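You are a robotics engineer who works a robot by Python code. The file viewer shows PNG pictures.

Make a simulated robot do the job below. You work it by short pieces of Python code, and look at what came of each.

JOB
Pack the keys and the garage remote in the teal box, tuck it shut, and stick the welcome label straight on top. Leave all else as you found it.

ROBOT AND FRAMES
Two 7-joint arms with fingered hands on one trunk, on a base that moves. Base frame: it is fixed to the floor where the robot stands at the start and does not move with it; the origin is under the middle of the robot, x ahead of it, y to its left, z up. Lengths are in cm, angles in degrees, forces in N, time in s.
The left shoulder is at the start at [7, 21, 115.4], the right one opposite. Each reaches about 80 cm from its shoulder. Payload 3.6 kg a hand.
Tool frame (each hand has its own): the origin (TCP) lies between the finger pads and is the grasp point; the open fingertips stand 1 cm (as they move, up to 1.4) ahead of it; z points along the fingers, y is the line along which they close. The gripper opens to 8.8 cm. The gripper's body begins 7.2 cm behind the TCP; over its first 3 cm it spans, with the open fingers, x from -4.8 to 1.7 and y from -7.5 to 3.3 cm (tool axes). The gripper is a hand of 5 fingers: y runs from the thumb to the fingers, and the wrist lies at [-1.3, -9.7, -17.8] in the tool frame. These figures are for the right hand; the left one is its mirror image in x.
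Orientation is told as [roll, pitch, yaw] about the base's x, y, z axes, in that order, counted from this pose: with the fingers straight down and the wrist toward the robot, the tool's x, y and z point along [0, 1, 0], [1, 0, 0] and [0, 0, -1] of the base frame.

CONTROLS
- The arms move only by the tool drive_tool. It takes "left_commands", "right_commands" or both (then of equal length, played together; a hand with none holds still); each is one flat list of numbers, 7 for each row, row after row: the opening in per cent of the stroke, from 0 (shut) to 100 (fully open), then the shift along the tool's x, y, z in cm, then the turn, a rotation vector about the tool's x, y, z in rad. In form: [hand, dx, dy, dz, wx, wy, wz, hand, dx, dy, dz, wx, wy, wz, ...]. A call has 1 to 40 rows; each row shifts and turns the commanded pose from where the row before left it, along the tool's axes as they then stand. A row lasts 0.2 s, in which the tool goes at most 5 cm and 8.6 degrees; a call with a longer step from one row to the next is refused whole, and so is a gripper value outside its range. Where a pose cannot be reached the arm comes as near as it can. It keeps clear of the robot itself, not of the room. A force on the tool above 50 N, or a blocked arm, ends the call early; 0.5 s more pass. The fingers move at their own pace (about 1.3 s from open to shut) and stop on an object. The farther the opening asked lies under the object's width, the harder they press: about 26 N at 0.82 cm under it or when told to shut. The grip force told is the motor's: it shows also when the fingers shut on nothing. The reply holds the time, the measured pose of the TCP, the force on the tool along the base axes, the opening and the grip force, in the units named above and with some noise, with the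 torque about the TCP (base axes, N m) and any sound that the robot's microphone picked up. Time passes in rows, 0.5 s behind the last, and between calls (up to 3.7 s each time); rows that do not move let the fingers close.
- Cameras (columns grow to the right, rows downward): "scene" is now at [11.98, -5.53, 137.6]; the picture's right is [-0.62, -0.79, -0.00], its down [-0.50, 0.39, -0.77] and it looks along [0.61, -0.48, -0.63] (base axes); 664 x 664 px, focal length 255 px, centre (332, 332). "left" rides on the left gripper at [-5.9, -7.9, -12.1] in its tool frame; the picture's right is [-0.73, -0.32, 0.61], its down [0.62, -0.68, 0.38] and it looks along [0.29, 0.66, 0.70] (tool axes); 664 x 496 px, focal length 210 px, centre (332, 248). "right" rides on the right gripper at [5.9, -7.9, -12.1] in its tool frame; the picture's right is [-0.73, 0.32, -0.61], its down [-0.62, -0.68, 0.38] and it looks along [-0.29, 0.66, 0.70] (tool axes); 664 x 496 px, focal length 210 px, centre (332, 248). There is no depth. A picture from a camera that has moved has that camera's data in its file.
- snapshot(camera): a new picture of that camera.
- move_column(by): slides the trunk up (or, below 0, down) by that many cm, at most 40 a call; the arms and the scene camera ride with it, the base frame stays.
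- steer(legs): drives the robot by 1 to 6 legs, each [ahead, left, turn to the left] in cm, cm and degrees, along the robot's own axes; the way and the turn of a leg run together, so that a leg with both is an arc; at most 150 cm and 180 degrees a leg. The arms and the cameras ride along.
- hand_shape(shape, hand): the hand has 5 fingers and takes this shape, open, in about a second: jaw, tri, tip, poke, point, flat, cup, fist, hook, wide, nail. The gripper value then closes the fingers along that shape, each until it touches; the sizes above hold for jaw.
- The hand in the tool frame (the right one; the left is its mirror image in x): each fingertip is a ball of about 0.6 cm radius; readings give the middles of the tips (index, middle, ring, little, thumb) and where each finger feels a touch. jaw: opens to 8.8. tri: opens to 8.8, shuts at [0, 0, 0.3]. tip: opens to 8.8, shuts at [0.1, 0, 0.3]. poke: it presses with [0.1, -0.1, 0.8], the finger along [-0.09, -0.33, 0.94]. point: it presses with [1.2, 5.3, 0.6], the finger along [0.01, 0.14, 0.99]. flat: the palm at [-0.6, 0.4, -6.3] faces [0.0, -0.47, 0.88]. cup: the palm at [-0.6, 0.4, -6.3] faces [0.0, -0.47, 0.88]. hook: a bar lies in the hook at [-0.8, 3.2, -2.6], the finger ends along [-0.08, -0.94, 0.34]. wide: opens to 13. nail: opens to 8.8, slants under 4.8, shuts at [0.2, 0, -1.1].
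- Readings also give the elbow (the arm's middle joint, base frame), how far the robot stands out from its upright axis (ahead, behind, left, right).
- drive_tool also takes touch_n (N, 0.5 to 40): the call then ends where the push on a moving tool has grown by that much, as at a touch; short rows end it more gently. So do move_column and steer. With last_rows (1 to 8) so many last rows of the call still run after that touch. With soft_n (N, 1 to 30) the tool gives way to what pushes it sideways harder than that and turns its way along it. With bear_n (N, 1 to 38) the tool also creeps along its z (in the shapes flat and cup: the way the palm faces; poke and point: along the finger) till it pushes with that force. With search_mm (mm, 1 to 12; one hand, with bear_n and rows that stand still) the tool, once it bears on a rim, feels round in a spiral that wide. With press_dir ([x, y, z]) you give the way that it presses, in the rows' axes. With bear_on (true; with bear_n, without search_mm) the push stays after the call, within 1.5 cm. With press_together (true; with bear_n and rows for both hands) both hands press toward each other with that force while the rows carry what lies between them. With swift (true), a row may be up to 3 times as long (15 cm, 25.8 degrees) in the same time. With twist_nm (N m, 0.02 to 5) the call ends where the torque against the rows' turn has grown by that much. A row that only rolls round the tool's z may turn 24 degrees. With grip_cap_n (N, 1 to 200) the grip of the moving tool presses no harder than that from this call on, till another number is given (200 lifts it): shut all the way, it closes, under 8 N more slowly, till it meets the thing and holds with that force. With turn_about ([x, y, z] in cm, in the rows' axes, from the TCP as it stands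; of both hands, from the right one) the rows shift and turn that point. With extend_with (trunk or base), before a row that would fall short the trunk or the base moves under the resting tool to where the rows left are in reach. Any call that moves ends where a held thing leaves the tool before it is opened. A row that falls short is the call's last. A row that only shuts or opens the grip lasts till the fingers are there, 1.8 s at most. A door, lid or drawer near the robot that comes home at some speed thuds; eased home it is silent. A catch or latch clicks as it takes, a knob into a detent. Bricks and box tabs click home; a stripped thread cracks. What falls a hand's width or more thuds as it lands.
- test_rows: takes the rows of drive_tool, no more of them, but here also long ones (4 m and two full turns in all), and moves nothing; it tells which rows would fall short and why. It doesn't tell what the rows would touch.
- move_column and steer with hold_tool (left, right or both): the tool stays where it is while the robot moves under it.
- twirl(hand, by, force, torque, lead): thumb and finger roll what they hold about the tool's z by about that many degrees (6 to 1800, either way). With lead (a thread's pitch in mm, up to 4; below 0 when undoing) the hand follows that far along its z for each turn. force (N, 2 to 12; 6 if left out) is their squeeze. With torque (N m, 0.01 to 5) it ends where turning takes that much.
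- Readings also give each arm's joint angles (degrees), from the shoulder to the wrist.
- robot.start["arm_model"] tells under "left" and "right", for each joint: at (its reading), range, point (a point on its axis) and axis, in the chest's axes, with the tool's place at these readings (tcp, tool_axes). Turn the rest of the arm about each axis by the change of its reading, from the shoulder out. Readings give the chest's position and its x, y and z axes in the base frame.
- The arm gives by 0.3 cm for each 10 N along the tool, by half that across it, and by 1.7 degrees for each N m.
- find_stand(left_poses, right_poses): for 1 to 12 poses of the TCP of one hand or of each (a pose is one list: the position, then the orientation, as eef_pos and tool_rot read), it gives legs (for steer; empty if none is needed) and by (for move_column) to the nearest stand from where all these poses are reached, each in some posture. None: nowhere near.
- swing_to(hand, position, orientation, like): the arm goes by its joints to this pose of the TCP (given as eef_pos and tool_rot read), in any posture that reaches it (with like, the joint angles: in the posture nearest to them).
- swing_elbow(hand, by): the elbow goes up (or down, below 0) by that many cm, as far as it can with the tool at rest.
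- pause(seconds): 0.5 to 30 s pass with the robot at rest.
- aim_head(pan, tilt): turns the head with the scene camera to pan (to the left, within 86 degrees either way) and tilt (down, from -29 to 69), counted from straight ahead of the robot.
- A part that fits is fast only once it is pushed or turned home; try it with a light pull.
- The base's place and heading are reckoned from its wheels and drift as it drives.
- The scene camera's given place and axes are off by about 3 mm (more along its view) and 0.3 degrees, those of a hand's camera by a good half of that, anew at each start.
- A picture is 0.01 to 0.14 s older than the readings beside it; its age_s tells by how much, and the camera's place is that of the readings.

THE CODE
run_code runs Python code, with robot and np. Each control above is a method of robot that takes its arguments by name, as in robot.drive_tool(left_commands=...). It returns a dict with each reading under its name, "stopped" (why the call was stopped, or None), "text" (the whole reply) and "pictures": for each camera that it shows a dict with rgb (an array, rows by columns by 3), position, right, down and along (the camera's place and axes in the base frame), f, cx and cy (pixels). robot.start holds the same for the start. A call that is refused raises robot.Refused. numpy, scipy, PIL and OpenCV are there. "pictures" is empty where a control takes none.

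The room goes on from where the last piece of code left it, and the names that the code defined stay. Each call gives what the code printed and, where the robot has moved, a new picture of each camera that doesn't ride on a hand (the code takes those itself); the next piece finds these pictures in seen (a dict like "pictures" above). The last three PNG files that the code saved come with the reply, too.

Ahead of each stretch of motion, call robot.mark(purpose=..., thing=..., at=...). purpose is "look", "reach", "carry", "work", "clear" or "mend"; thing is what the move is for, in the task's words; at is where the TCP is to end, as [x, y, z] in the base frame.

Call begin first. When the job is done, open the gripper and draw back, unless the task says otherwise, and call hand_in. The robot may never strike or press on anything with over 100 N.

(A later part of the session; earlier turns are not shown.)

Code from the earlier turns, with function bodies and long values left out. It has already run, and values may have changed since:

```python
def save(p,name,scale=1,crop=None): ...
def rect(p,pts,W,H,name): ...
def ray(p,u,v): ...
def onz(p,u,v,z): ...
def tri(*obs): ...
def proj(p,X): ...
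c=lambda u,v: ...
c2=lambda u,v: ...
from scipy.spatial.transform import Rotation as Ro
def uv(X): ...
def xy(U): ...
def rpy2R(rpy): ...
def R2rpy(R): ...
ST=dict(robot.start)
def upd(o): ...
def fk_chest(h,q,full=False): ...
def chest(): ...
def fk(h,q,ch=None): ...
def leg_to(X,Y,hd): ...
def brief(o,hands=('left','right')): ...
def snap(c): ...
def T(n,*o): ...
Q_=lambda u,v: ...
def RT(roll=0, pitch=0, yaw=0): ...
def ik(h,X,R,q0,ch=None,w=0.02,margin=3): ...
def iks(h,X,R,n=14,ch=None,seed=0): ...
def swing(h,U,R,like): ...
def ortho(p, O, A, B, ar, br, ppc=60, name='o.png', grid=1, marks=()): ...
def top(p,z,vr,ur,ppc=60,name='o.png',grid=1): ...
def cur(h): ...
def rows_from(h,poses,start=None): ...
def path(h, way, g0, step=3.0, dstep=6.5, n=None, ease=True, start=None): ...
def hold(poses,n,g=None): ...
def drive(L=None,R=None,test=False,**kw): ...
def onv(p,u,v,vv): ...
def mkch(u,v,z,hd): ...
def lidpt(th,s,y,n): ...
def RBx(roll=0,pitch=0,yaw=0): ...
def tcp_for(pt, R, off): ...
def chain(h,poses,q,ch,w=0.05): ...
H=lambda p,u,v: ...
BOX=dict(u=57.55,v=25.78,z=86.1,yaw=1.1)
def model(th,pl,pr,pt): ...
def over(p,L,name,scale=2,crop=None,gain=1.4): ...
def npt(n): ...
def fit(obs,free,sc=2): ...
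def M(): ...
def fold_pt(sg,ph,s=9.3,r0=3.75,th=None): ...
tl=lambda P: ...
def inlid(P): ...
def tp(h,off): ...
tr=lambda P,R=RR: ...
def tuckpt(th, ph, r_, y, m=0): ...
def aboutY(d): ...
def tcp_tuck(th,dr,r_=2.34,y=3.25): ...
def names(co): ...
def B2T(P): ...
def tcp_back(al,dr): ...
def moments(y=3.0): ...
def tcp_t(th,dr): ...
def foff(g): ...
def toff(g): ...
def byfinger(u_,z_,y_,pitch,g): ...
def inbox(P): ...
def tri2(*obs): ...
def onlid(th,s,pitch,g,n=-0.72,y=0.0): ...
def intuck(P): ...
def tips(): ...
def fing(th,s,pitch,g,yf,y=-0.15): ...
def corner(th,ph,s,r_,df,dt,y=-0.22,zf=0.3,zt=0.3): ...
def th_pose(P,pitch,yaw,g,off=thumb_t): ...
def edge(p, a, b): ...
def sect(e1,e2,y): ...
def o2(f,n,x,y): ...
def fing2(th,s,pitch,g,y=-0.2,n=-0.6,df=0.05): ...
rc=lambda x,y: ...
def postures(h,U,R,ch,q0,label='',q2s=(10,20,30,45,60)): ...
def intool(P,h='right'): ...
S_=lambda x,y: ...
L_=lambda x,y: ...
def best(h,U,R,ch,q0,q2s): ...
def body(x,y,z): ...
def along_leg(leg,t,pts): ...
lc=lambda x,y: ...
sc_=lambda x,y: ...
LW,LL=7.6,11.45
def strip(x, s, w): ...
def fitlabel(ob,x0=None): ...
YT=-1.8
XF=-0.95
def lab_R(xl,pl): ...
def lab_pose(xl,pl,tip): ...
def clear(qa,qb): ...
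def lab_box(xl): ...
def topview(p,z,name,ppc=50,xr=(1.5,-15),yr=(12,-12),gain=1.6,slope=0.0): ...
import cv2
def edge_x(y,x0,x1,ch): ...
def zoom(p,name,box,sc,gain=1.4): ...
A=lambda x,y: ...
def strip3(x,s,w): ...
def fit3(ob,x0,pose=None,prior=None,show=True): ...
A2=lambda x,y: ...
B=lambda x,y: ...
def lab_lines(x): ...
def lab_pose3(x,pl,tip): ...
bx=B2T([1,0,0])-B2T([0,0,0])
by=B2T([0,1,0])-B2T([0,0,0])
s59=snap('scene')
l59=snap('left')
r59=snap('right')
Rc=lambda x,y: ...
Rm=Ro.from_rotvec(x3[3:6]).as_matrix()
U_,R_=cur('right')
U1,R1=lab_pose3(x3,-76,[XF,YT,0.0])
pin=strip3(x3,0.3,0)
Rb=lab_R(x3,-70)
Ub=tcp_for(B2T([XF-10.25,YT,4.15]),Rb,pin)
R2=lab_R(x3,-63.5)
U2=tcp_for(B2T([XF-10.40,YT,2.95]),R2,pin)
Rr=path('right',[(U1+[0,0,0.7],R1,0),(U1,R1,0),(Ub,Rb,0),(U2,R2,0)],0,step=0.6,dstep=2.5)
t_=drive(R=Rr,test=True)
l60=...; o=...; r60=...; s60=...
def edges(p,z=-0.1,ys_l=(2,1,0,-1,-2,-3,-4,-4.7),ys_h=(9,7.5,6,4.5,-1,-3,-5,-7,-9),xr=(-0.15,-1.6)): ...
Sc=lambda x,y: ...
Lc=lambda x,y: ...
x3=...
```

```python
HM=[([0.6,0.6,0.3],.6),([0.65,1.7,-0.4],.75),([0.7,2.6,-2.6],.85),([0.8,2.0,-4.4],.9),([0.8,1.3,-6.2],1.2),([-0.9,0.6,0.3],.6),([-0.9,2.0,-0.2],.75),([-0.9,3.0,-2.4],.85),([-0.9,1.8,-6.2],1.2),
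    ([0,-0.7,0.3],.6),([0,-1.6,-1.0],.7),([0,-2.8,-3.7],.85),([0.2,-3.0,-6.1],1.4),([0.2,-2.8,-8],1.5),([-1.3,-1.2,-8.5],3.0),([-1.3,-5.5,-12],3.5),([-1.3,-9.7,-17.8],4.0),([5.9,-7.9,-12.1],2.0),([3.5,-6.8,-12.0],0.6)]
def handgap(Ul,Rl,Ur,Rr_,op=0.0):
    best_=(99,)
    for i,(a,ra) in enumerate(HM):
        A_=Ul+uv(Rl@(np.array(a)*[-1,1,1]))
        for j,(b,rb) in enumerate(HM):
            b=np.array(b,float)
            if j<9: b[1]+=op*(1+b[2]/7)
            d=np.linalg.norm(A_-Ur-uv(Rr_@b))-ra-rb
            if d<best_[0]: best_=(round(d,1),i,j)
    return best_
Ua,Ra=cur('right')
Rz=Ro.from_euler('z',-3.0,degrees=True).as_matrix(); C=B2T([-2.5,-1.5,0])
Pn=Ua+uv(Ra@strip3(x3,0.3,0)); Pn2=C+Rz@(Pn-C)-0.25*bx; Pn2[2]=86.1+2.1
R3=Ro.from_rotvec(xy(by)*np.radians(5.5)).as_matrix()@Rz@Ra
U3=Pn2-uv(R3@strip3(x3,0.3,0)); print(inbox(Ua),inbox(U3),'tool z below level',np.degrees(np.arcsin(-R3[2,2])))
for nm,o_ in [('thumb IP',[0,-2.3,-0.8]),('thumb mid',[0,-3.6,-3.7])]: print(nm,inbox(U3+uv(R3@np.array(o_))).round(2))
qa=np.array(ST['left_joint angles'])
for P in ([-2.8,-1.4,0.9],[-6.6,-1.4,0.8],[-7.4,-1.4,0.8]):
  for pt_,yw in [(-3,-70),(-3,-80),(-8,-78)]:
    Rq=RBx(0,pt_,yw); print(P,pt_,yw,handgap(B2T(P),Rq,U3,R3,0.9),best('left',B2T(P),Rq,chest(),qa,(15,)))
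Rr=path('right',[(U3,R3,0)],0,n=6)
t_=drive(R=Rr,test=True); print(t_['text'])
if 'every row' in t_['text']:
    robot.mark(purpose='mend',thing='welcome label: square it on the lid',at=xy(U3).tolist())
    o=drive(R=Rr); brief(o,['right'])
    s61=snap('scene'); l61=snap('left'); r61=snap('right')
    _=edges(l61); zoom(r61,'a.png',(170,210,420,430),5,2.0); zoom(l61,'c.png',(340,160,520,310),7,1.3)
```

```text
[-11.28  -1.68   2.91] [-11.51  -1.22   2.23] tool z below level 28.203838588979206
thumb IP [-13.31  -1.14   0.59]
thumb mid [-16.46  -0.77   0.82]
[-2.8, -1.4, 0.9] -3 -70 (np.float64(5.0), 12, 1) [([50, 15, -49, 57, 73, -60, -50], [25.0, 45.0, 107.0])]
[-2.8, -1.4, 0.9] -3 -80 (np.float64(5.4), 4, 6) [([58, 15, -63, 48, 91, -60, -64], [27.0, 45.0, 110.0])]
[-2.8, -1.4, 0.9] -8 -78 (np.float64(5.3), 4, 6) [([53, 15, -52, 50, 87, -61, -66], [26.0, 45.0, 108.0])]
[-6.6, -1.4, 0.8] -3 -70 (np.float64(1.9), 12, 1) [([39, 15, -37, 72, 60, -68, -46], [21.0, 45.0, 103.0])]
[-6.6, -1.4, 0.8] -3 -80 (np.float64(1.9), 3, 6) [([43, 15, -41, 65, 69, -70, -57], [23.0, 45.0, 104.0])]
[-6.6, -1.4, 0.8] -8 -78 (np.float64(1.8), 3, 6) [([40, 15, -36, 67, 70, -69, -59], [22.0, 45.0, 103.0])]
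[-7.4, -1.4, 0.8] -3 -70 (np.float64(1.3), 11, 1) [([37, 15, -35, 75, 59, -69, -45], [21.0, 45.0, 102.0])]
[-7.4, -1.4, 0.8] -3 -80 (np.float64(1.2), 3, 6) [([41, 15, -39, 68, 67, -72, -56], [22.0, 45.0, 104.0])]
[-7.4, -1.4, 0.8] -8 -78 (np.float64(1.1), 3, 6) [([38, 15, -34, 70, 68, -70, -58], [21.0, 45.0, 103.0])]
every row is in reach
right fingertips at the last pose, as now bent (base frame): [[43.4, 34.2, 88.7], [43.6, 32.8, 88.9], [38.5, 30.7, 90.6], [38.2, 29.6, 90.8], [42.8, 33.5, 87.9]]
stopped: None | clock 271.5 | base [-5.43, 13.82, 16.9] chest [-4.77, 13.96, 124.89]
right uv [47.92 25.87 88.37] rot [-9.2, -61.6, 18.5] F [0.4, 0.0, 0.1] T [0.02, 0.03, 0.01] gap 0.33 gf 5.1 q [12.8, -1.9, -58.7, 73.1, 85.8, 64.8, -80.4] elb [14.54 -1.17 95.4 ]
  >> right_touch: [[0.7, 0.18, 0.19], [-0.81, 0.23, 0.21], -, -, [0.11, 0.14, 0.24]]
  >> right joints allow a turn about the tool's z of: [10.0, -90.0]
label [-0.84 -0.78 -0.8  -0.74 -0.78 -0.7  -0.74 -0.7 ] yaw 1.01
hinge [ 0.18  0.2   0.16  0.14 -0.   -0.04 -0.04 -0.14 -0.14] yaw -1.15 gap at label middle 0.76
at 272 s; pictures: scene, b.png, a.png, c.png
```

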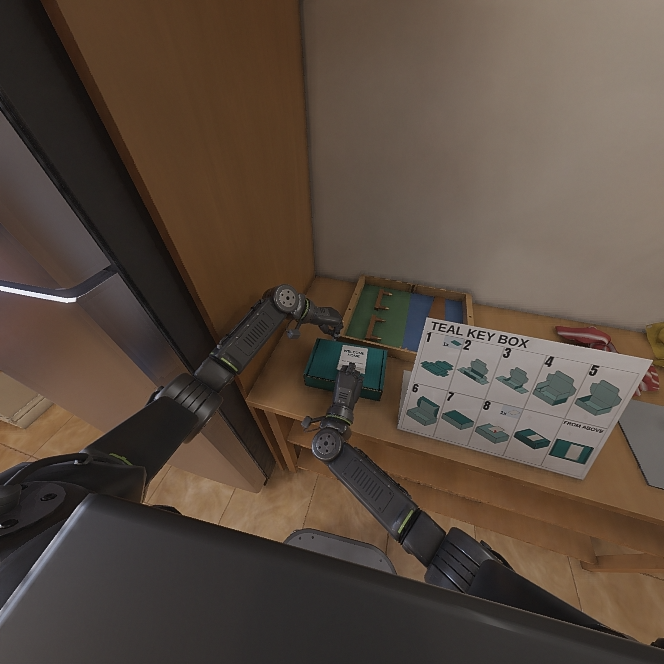

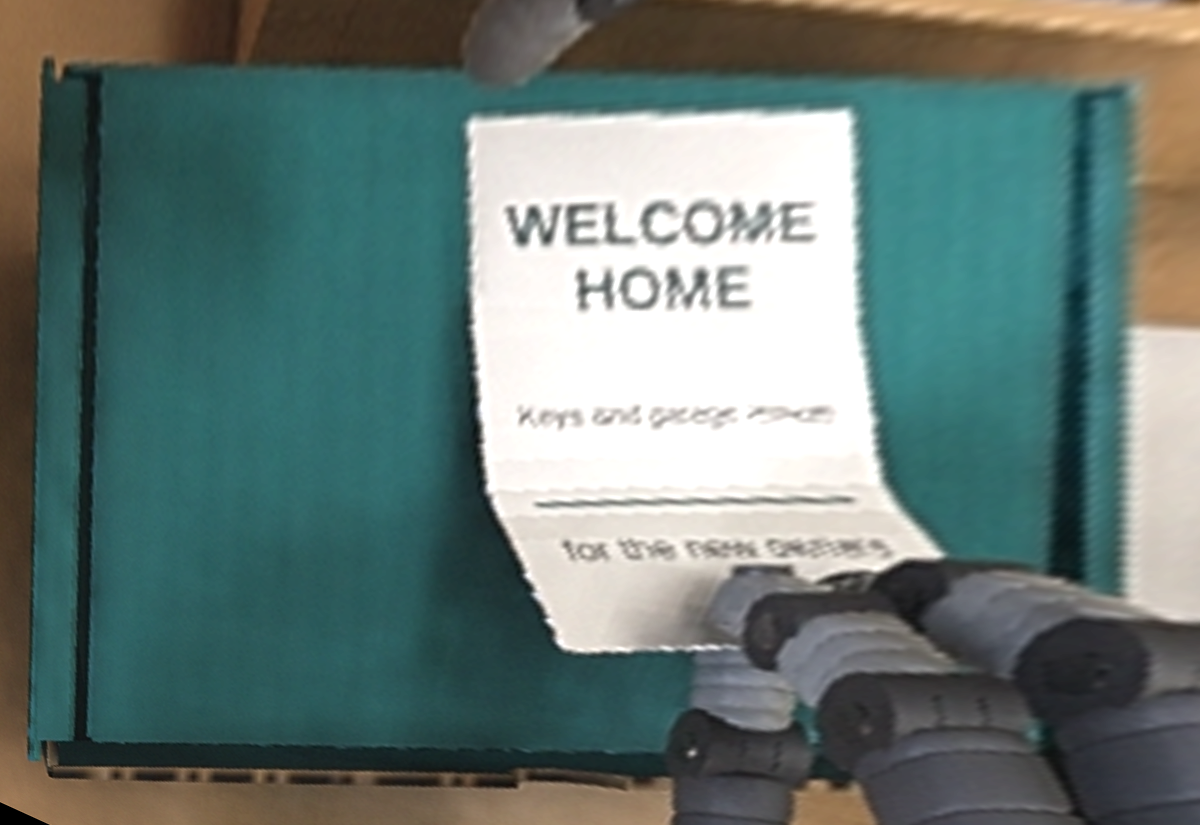

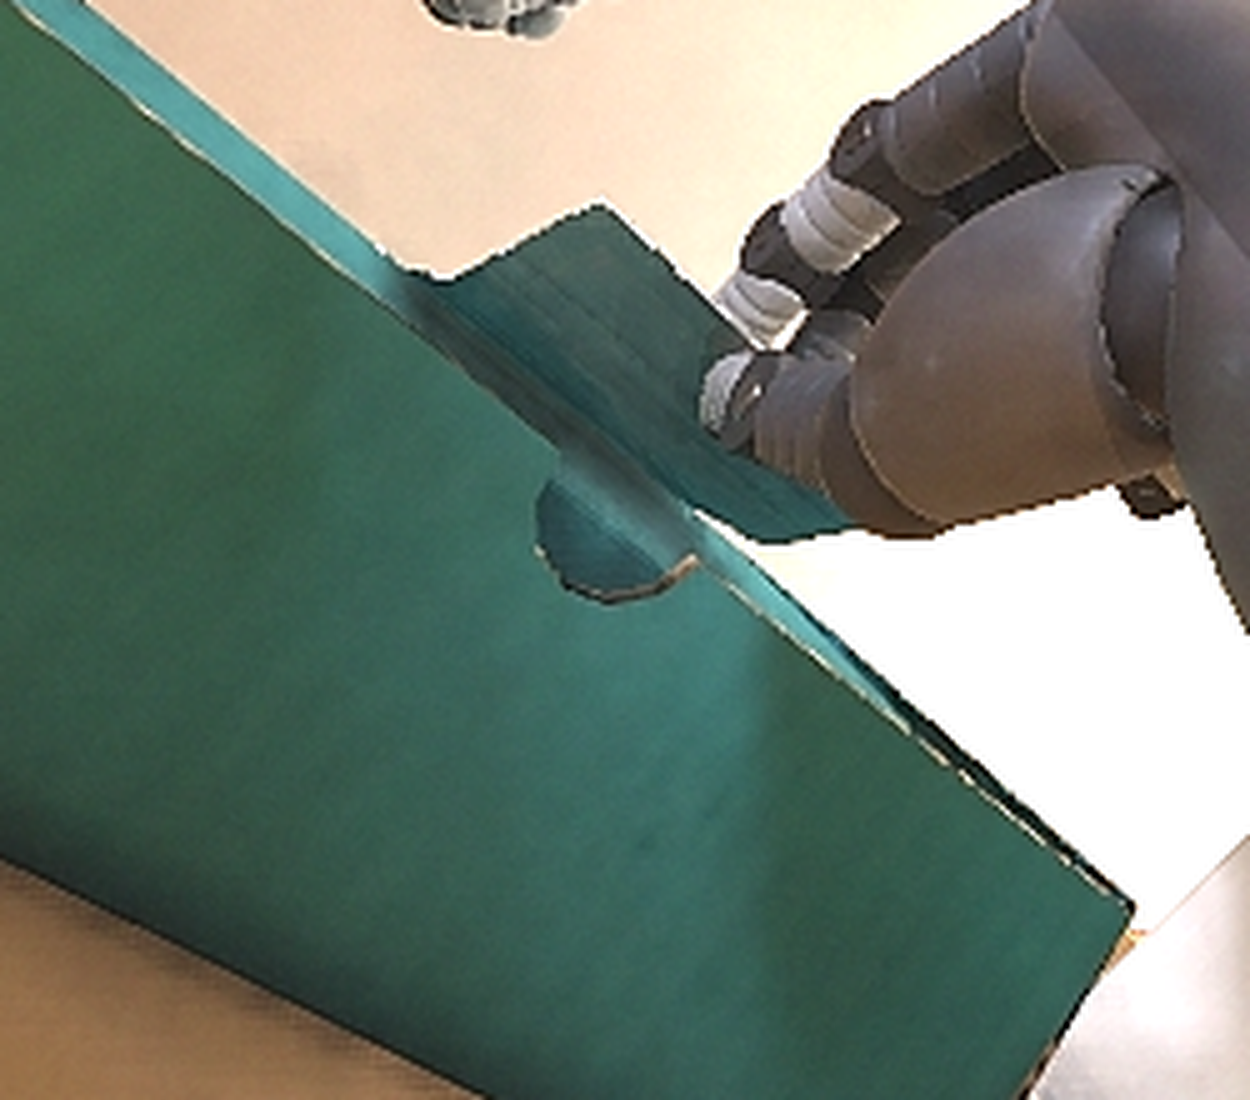

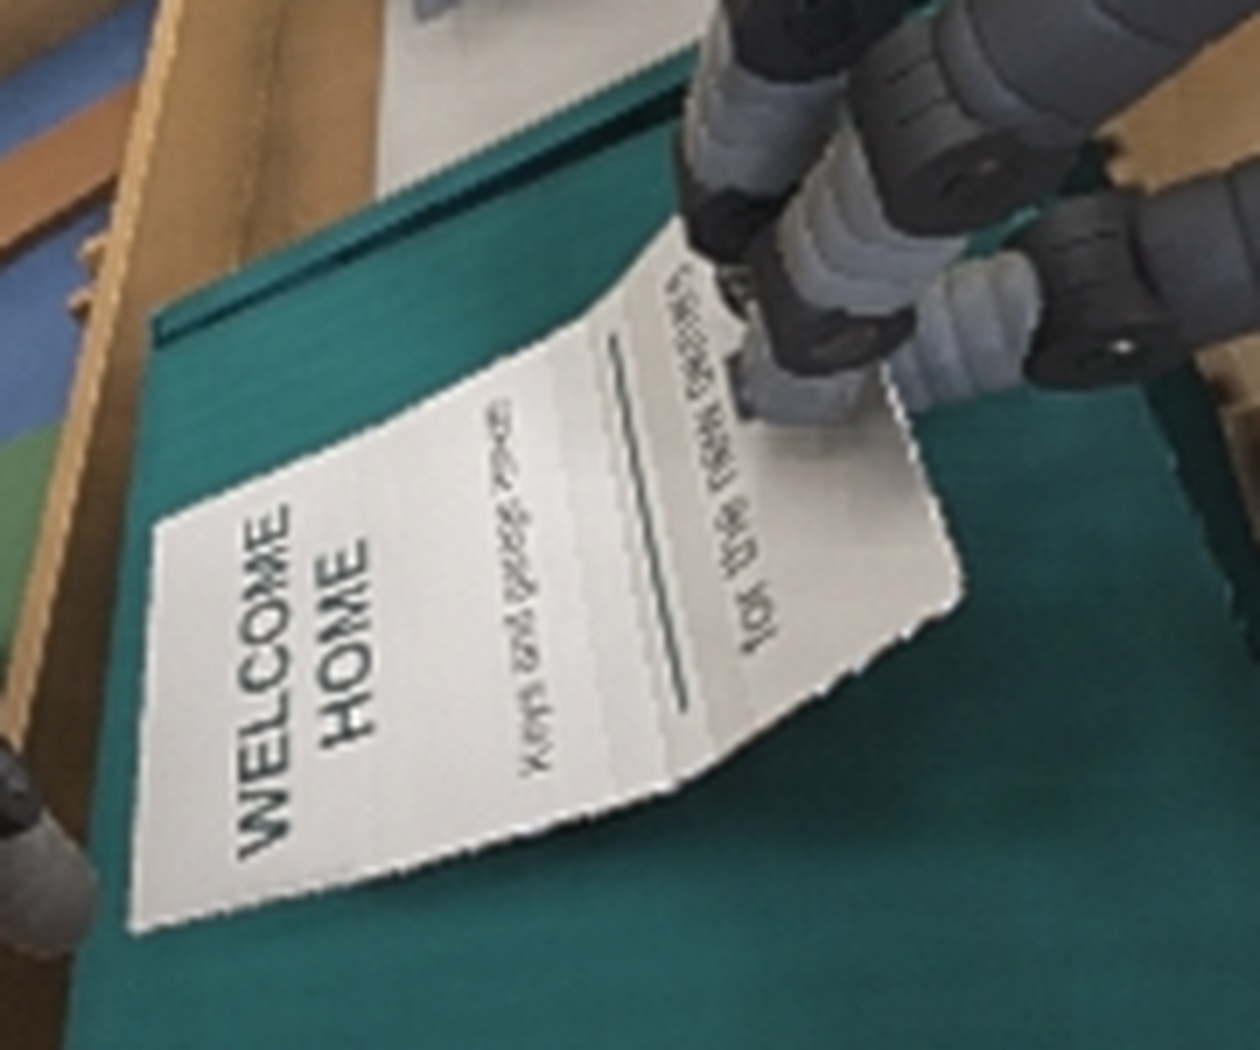

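```python
BOX['yaw']-=1.1; BOX['v']+=0.12
bx=B2T([1,0,0])-B2T([0,0,0]); by=B2T([0,1,0])-B2T([0,0,0])
Rp=RBx(0,-5,-64)
Lp=path('left',[(B2T([-3.8,4.7,1.6]),Rp,0),(B2T([-3.8,4.7,0.6]),Rp,0)],0,step=0.9)
t_=drive(L=Lp,test=True); print(len(Lp),t_['text'])
if 'every row' in t_['text']:
    robot.mark(purpose='mend',thing='teal box: steady it',at=xy(Lp[-1][0]).tolist())
    o=drive(L=Lp,touch_n=5); brief(o,['left'])
    Ua,Ra=cur('left'); dn=(Ra.T@np.array([0,0,-1.])).tolist()
    o=drive(L=[(Ua,Ra,0)]*4,bear_n=8,press_dir=dn,bear_on=True); brief(o); print(inbox(cur('left')[0]))
    s62=snap('scene'); l62=snap('left'); r62=snap('right')
    _=edges(l62,ys_h=(-1,-3,-5,-7,-9),ys_l=(1.5,0.5,-0.5,-1.5,-2.5,-3.5,-4.5)); save(l62,'a.png',2)
```

```text
8 every row is in reach
left fingertips at the last pose, as now bent (base frame): [[48.2, 41.5, 86.5], [49.5, 42.3, 86.5], [50.7, 43.0, 86.7], [51.7, 43.7, 87.7], [49.7, 40.9, 87.3]]
stopped: None | clock 273.9 | base [-5.43, 13.82, 16.9] chest [-4.78, 13.95, 124.9]
left uv [55.17 32.94 86.82] rot [0.5, -5.1, -48.5] F [0.7, 0.0, 2.0] T [0.03, -0.04, 0.02] gap 0.01 gf 25.8 q [40.2, 19.6, -33.1, 66.2, 66.3, -65.4, -51.8] elb [ 21.04  47.8  103.99]
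  >> left_touch: [-, [0.73, 0.43, 0.17], -, -, -]
  >> right_touch: [[0.63, 0.23, 0.22], [-0.74, 0.24, 0.14], -, -, [0.1, 0.03, 0.18]]
  >> left joints allow a turn about the tool's z of: [40.0, -100.0]
stopped: None | clock 274.9 | base [-5.43, 13.82, 16.9] chest [-4.99, 13.84, 124.97]
left uv [55.26 32.81 86.82] rot [0.5, -5.2, -48.7] F [0.8, -1.0, 6.3] T [0.05, -0.04, 0.0] gap 0.01 gf 25.8 q [40.3, 19.4, -33.2, 65.6, 66.3, -65.2, -52.2] elb [ 20.93  47.58 103.92]
right uv [47.89 25.86 88.4 ] rot [-9.2, -61.6, 18.5] F [-0.2, 0.0, -0.1] T [0.01, 0.0, -0.01] gap 0.28 gf 5.5 q [12.9, -1.9, -58.7, 73.0, 85.8, 64.7, -80.4] elb [14.71 -1.   95.68]
  >> left_mean force: [1.33, -0.49, 5.8]
  >> left_still pressing with: 8
  >> left_touch: [-, [0.73, 0.17, 0.27], -, -, -]
  >> right_mean force: [-0.2, 0.45, 0.19]
  >> right_touch: [[0.69, 0.24, 0.37], [-0.83, 0.29, 0.25], -, -, [0.08, 0.07, 0.19]]
  >> left joints allow a turn about the tool's z of: [40.0, -100.0]
[-3.52  4.55  0.72]
label [-1.36 -1.28 -0.74 -0.74 -0.72 -0.64 -0.64] yaw 7.08
hinge [-0.08  0.06  0.04 -0.   -0.04] yaw 0.06 gap at label middle 0.88
at 275 s; pictures: scene, b.png, a.png
```

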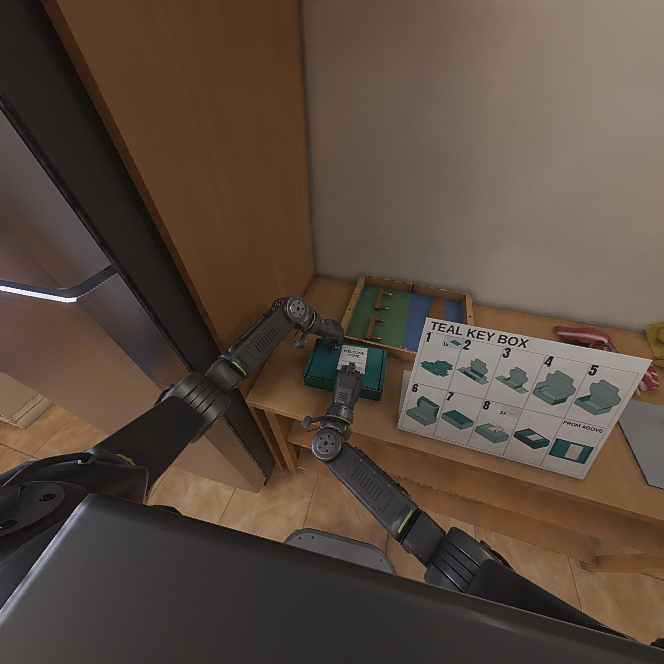

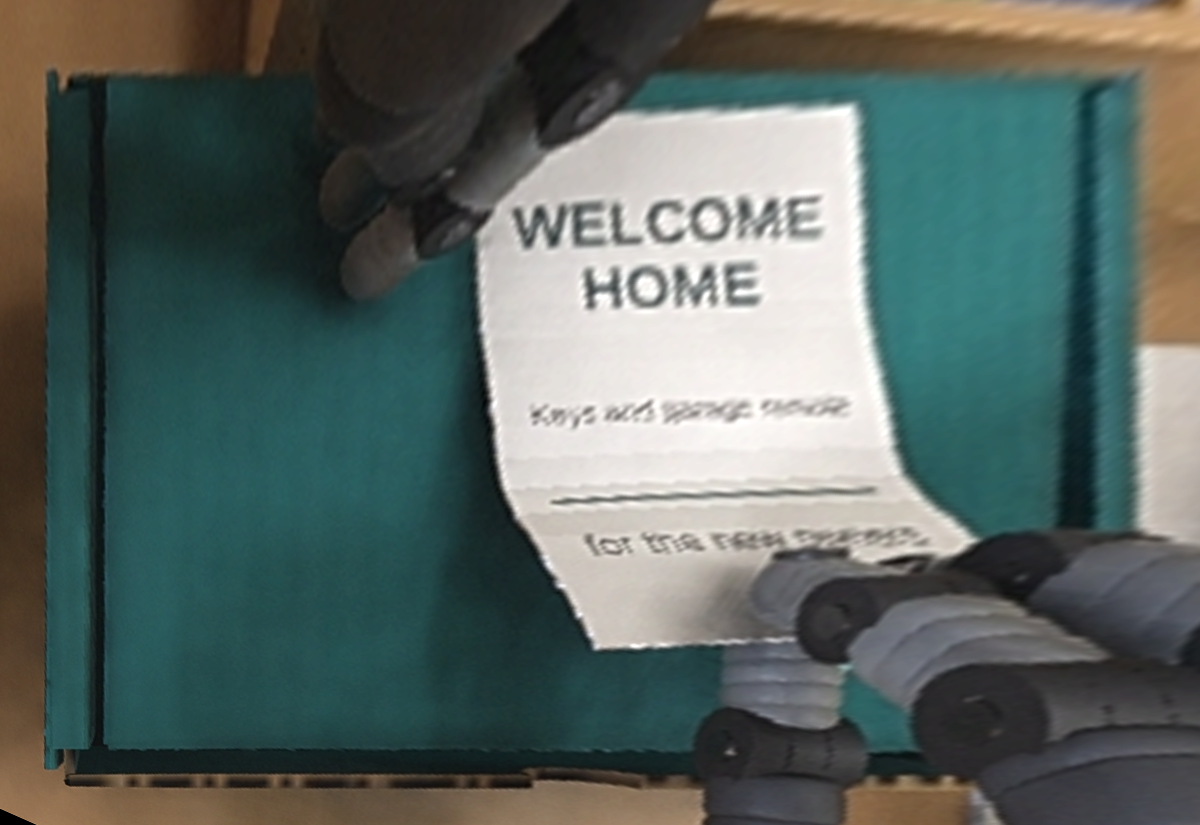

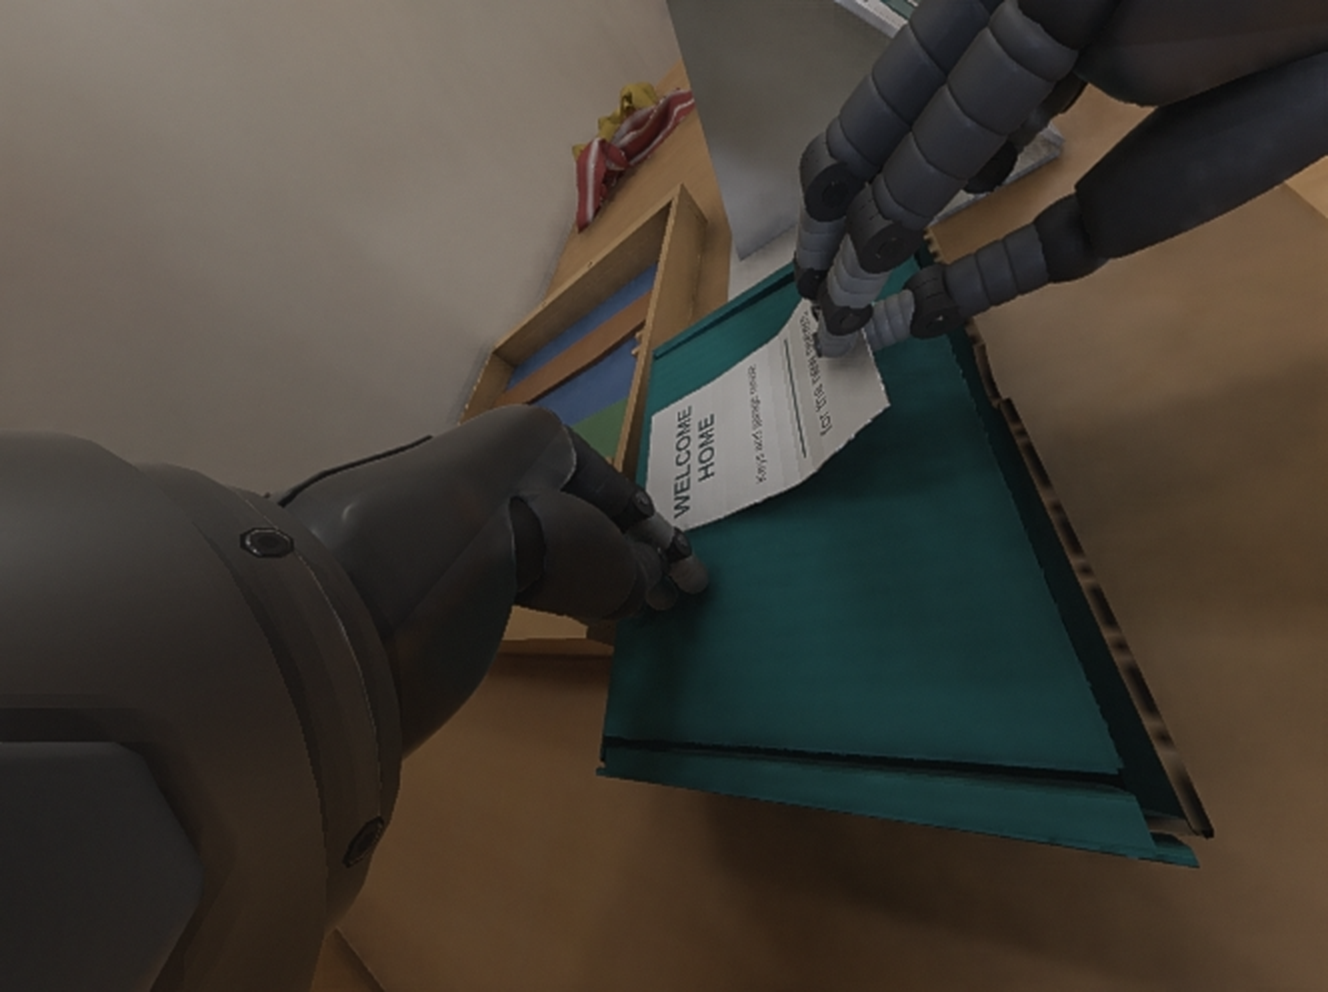

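```python
Ua,Ra=cur('right')
Rz=Ro.from_euler('z',-2.5,degrees=True).as_matrix(); C=B2T([-2.0,-1.2,0])
U4=C+Rz@(Ua-C)-0.15*bx+[0,0,-0.1]; R4=Rz@Ra
robot.mark(purpose='mend',thing='welcome label: square it on the lid',at=xy(U4).tolist())
o=drive(R=hold(path('right',[(U4,R4,0)],0,n=5),2),touch_n=3); brief(o)
s63=snap('scene'); l63=snap('left'); r63=snap('right')
_=edges(l63,ys_h=(-1.5,-3,-5,-7,-9),ys_l=(-0.5,-1.5,-2.5,-3.5,-4.4)); zoom(r63,'a.png',(170,210,420,430),5,2.0); zoom(s63,'c.png',(295,320,415,420),10)
```

```text
stopped: None | clock 277.4 | base [-5.43, 13.82, 16.9] chest [-5.02, 13.79, 124.93]
left uv [55.07 32.77 86.76] rot [0.3, -5.2, -48.6] F [0.3, -1.3, 8.5] T [0.0, 0.03, 0.01] gap 0.01 gf 26.9 q [40.2, 19.4, -33.2, 65.7, 66.3, -65.2, -52.1] elb [ 20.88  47.44 104.01]
right uv [47.66 26.22 88.31] rot [-9.2, -61.8, 15.8] F [0.7, -1.9, 0.1] T [0.03, 0.0, -0.02] gap 0.2 gf 4.8 q [17.7, -2.1, -65.9, 69.9, 92.5, 73.0, -80.4] elb [16.79 -0.51 96.46]
  >> left_mean force: [0.6, -0.89, 7.38]
  >> left_still pressing with: 8
  >> left_touch: [-, -, [2.57, 0.13, 0.48], -, -]
  >> right_mean force: [0.32, -1.56, -0.1]
  >> right_touch: [[0.73, 0.22, 0.32], [-0.82, 0.21, 0.15], -, -, [0.06, 0.08, 0.13]]
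  >> right joints allow a turn about the tool's z of: [10.0, -90.0]
label [-0.96 -0.96 -0.9  -0.88 -0.9 ] yaw 1.18
hinge [-0.14 -0.18 -0.18 -0.18 -0.18] yaw -0.23 gap at label middle 0.78
at 277 s; pictures: scene, b.png, a.png, c.png
```

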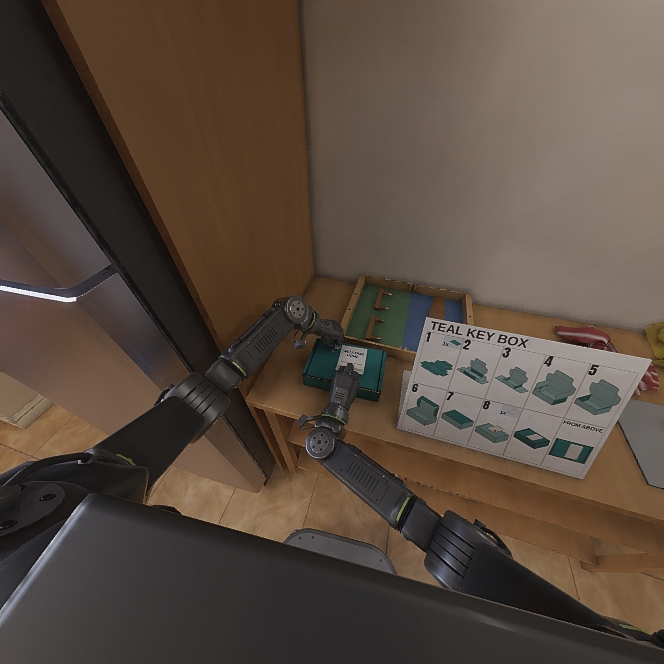

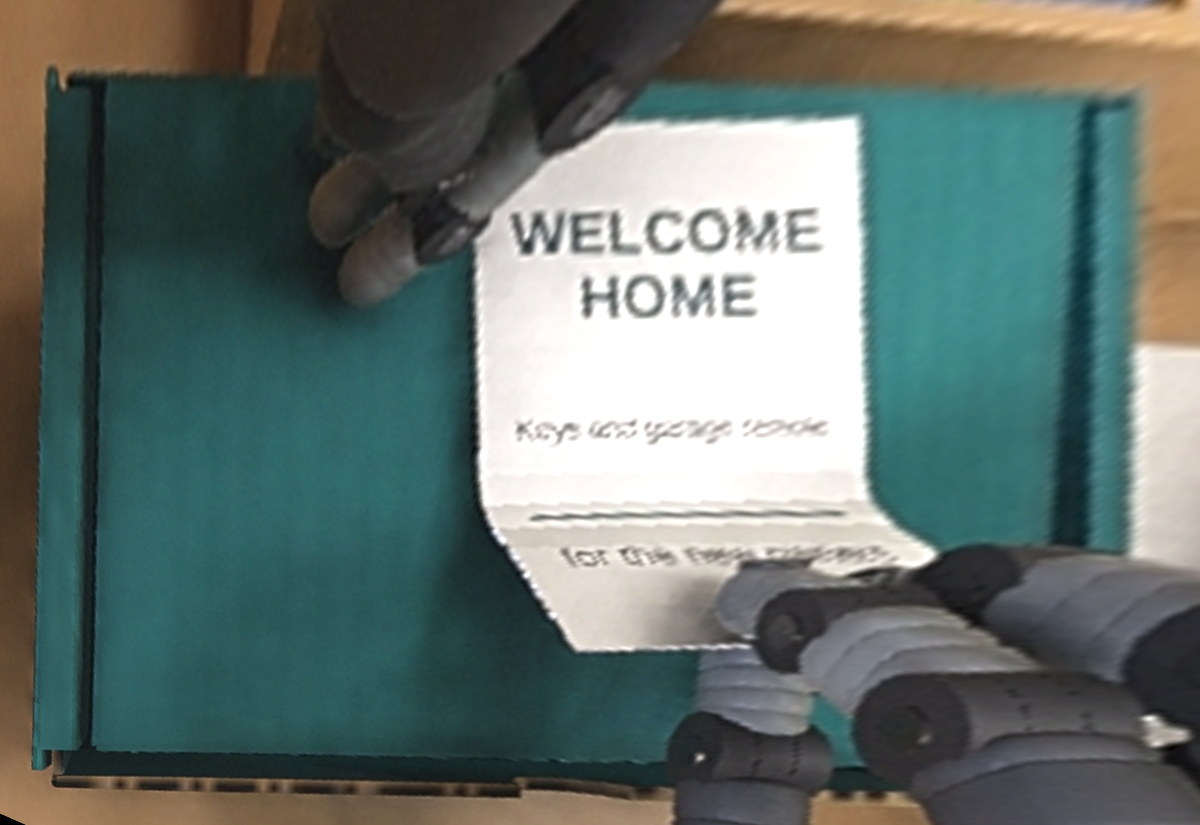

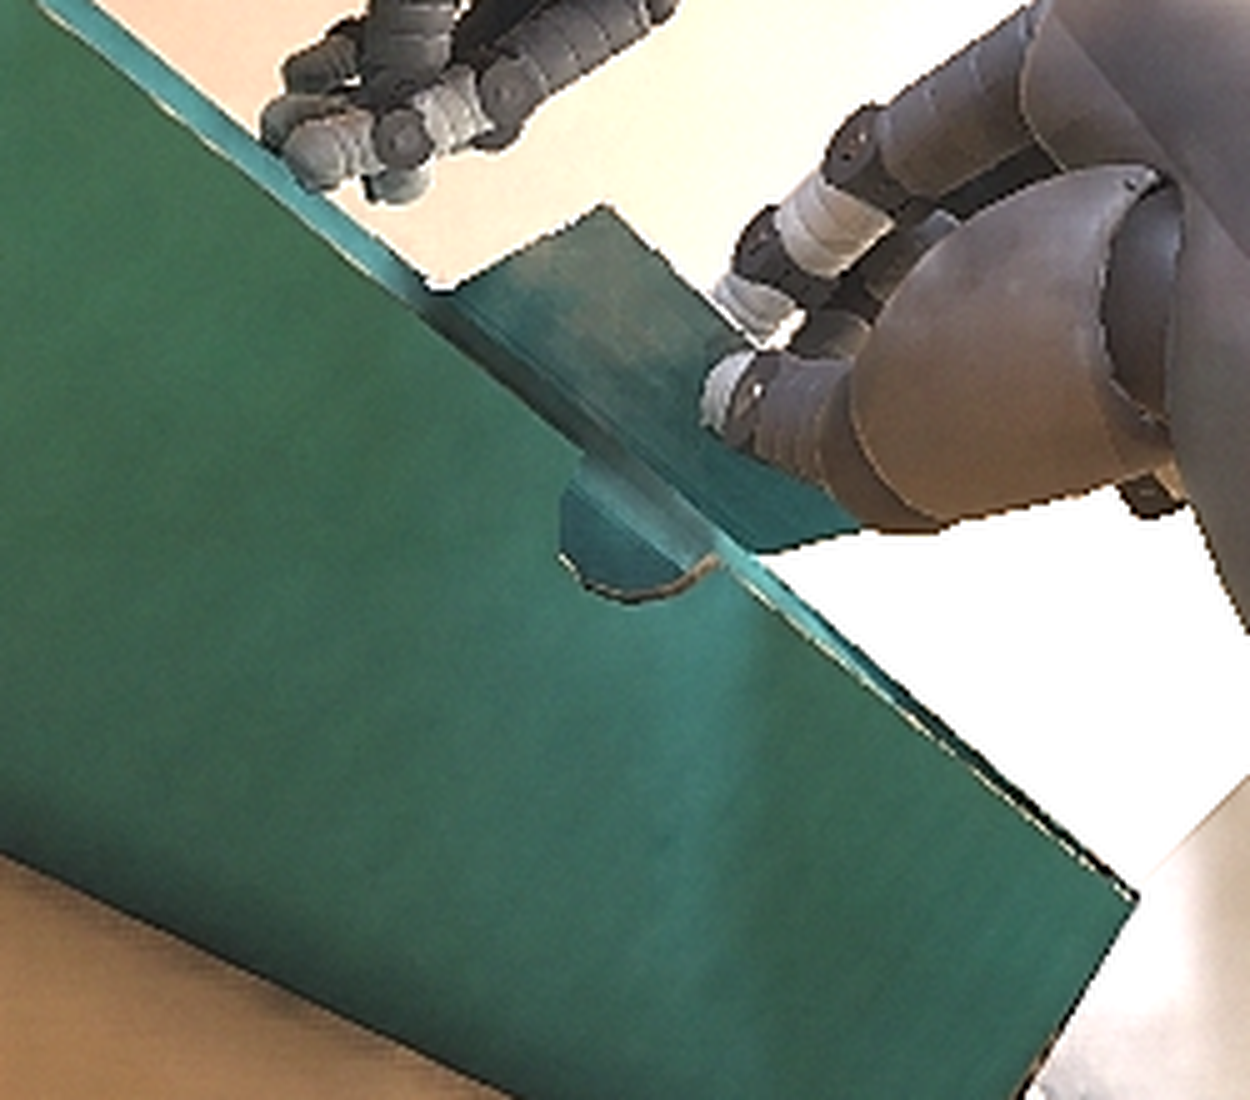

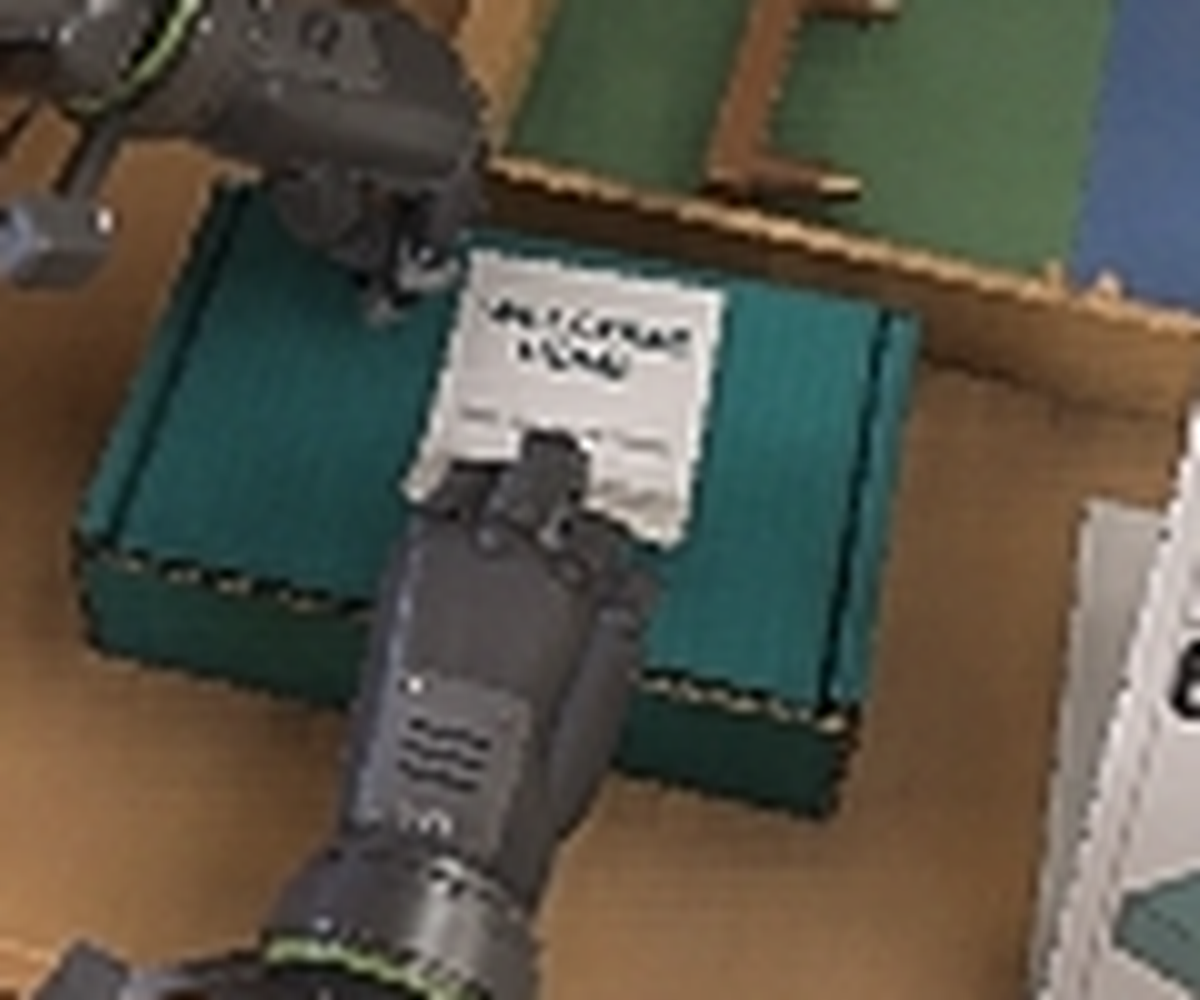

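```python
O_=B2T([-0.17,0.17,0]); BOX['u'],BOX['v']=float(O_[0]),float(O_[1]); BOX['yaw']-=1.1
bx=B2T([1,0,0])-B2T([0,0,0]); by=B2T([0,1,0])-B2T([0,0,0])
Rp=RBx(0,-3,-73); Ul,Rl=cur('left'); print(inbox(Ul),inbox(cur('right')[0]),handgap(B2T([-7.2,-1.0,0.7]),Rp,*cur('right'),0.9))
def press(n,rows=6,on=False):
    Ua,Ra=cur('left'); dn=(Ra.T@np.array([0,0,-1.])).tolist()
    kw={'bear_on':True} if on else {}
    return drive(L=[(Ua,Ra,0)]*rows,bear_n=n,press_dir=dn,**kw)
Lp=path('left',[(Ul-0.5*by+[0,0,1.0],Rl,0),(B2T([-3.8,0.0,1.7]),Rp,0),(B2T([-3.9,-0.9,0.85]),Rp,0)],0,step=1.2)
t_=drive(L=Lp,test=True); print(len(Lp),t_['text'])
if 'every row' in t_['text']:
    robot.mark(purpose='work',thing='welcome label: press its far third down',at=xy(Lp[-1][0]).tolist())
    o=drive(L=Lp); brief(o,['left'])
    o=press(10,9); brief(o); print(inbox(cur('left')[0]))
    s64=snap('scene'); l64=snap('left'); r64=snap('right')
    save(l64,'a.png',2); topview(l64,-0.15,'b.png'); zoom(r64,'c.png',(170,210,420,430),5,2.0)
```

```text
[-3.63  4.29  0.66] [-11.58  -1.59   2.21] (np.float64(1.5), 3, 6)
8 every row is in reach
left fingertips at the last pose, as now bent (base frame): [[49.3, 36.7, 86.4], [50.2, 37.4, 86.5], [51.9, 37.5, 86.5], [53.1, 38.1, 87.5], [50.5, 35.4, 87.1]]
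stopped: None | clock 279.4 | base [-5.43, 13.82, 16.9] chest [-5.02, 13.87, 124.94]
left uv [55.23 27.74 86.74] rot [0.1, -3.0, -58.1] F [-0.6, 2.2, 6.4] T [0.07, 0.0, 0.0] gap 0.01 gf 25.8 q [45.2, 13.0, -37.1, 58.7, 66.7, -69.1, -58.1] elb [ 24.    44.15 105.26]
  >> left_touch: [-, -, [2.0, 0.27, 0.69], -, -]
  >> right_touch: [[0.76, 0.25, 0.32], [-0.73, 0.2, 0.25], -, -, [0.14, 0.03, 0.2]]
  >> left joints allow a turn about the tool's z of: [30.0, -100.0]
stopped: None | clock 281.4 | base [-5.44, 13.82, 16.9] chest [-5.07, 13.75, 124.93]
left uv [55.25 27.85 86.62] rot [0.2, -3.1, -58.3] F [-1.5, -0.5, 10.1] T [0.07, -0.06, 0.03] gap 0.01 gf 25.8 q [45.2, 12.9, -37.1, 58.4, 66.8, -68.9, -58.4] elb [ 24.    44.15 105.26]
right uv [47.7  26.38 88.3 ] rot [-9.3, -61.8, 15.9] F [0.4, -0.4, 0.3] T [0.06, -0.01, 0.02] gap 0.22 gf 4.9 q [17.8, -2.3, -65.9, 69.7, 92.4, 73.0, -80.4] elb [16.83 -0.86 96.2 ]
  >> left_mean force: [-0.47, 0.97, 9.06]
  >> left_touch: [-, -, [2.32, 0.16, 0.56], -, -]
  >> right_mean force: [0.31, -0.34, 0.07]
  >> right_touch: [[0.73, 0.26, 0.26], [-0.79, 0.15, 0.19], -, -, [0.15, 0.07, 0.24]]
  >> left joints allow a turn about the tool's z of: [30.0, -100.0]
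[-3.87 -0.62  0.52]
at 281 s; pictures: scene, a.png, b.png, c.png
```

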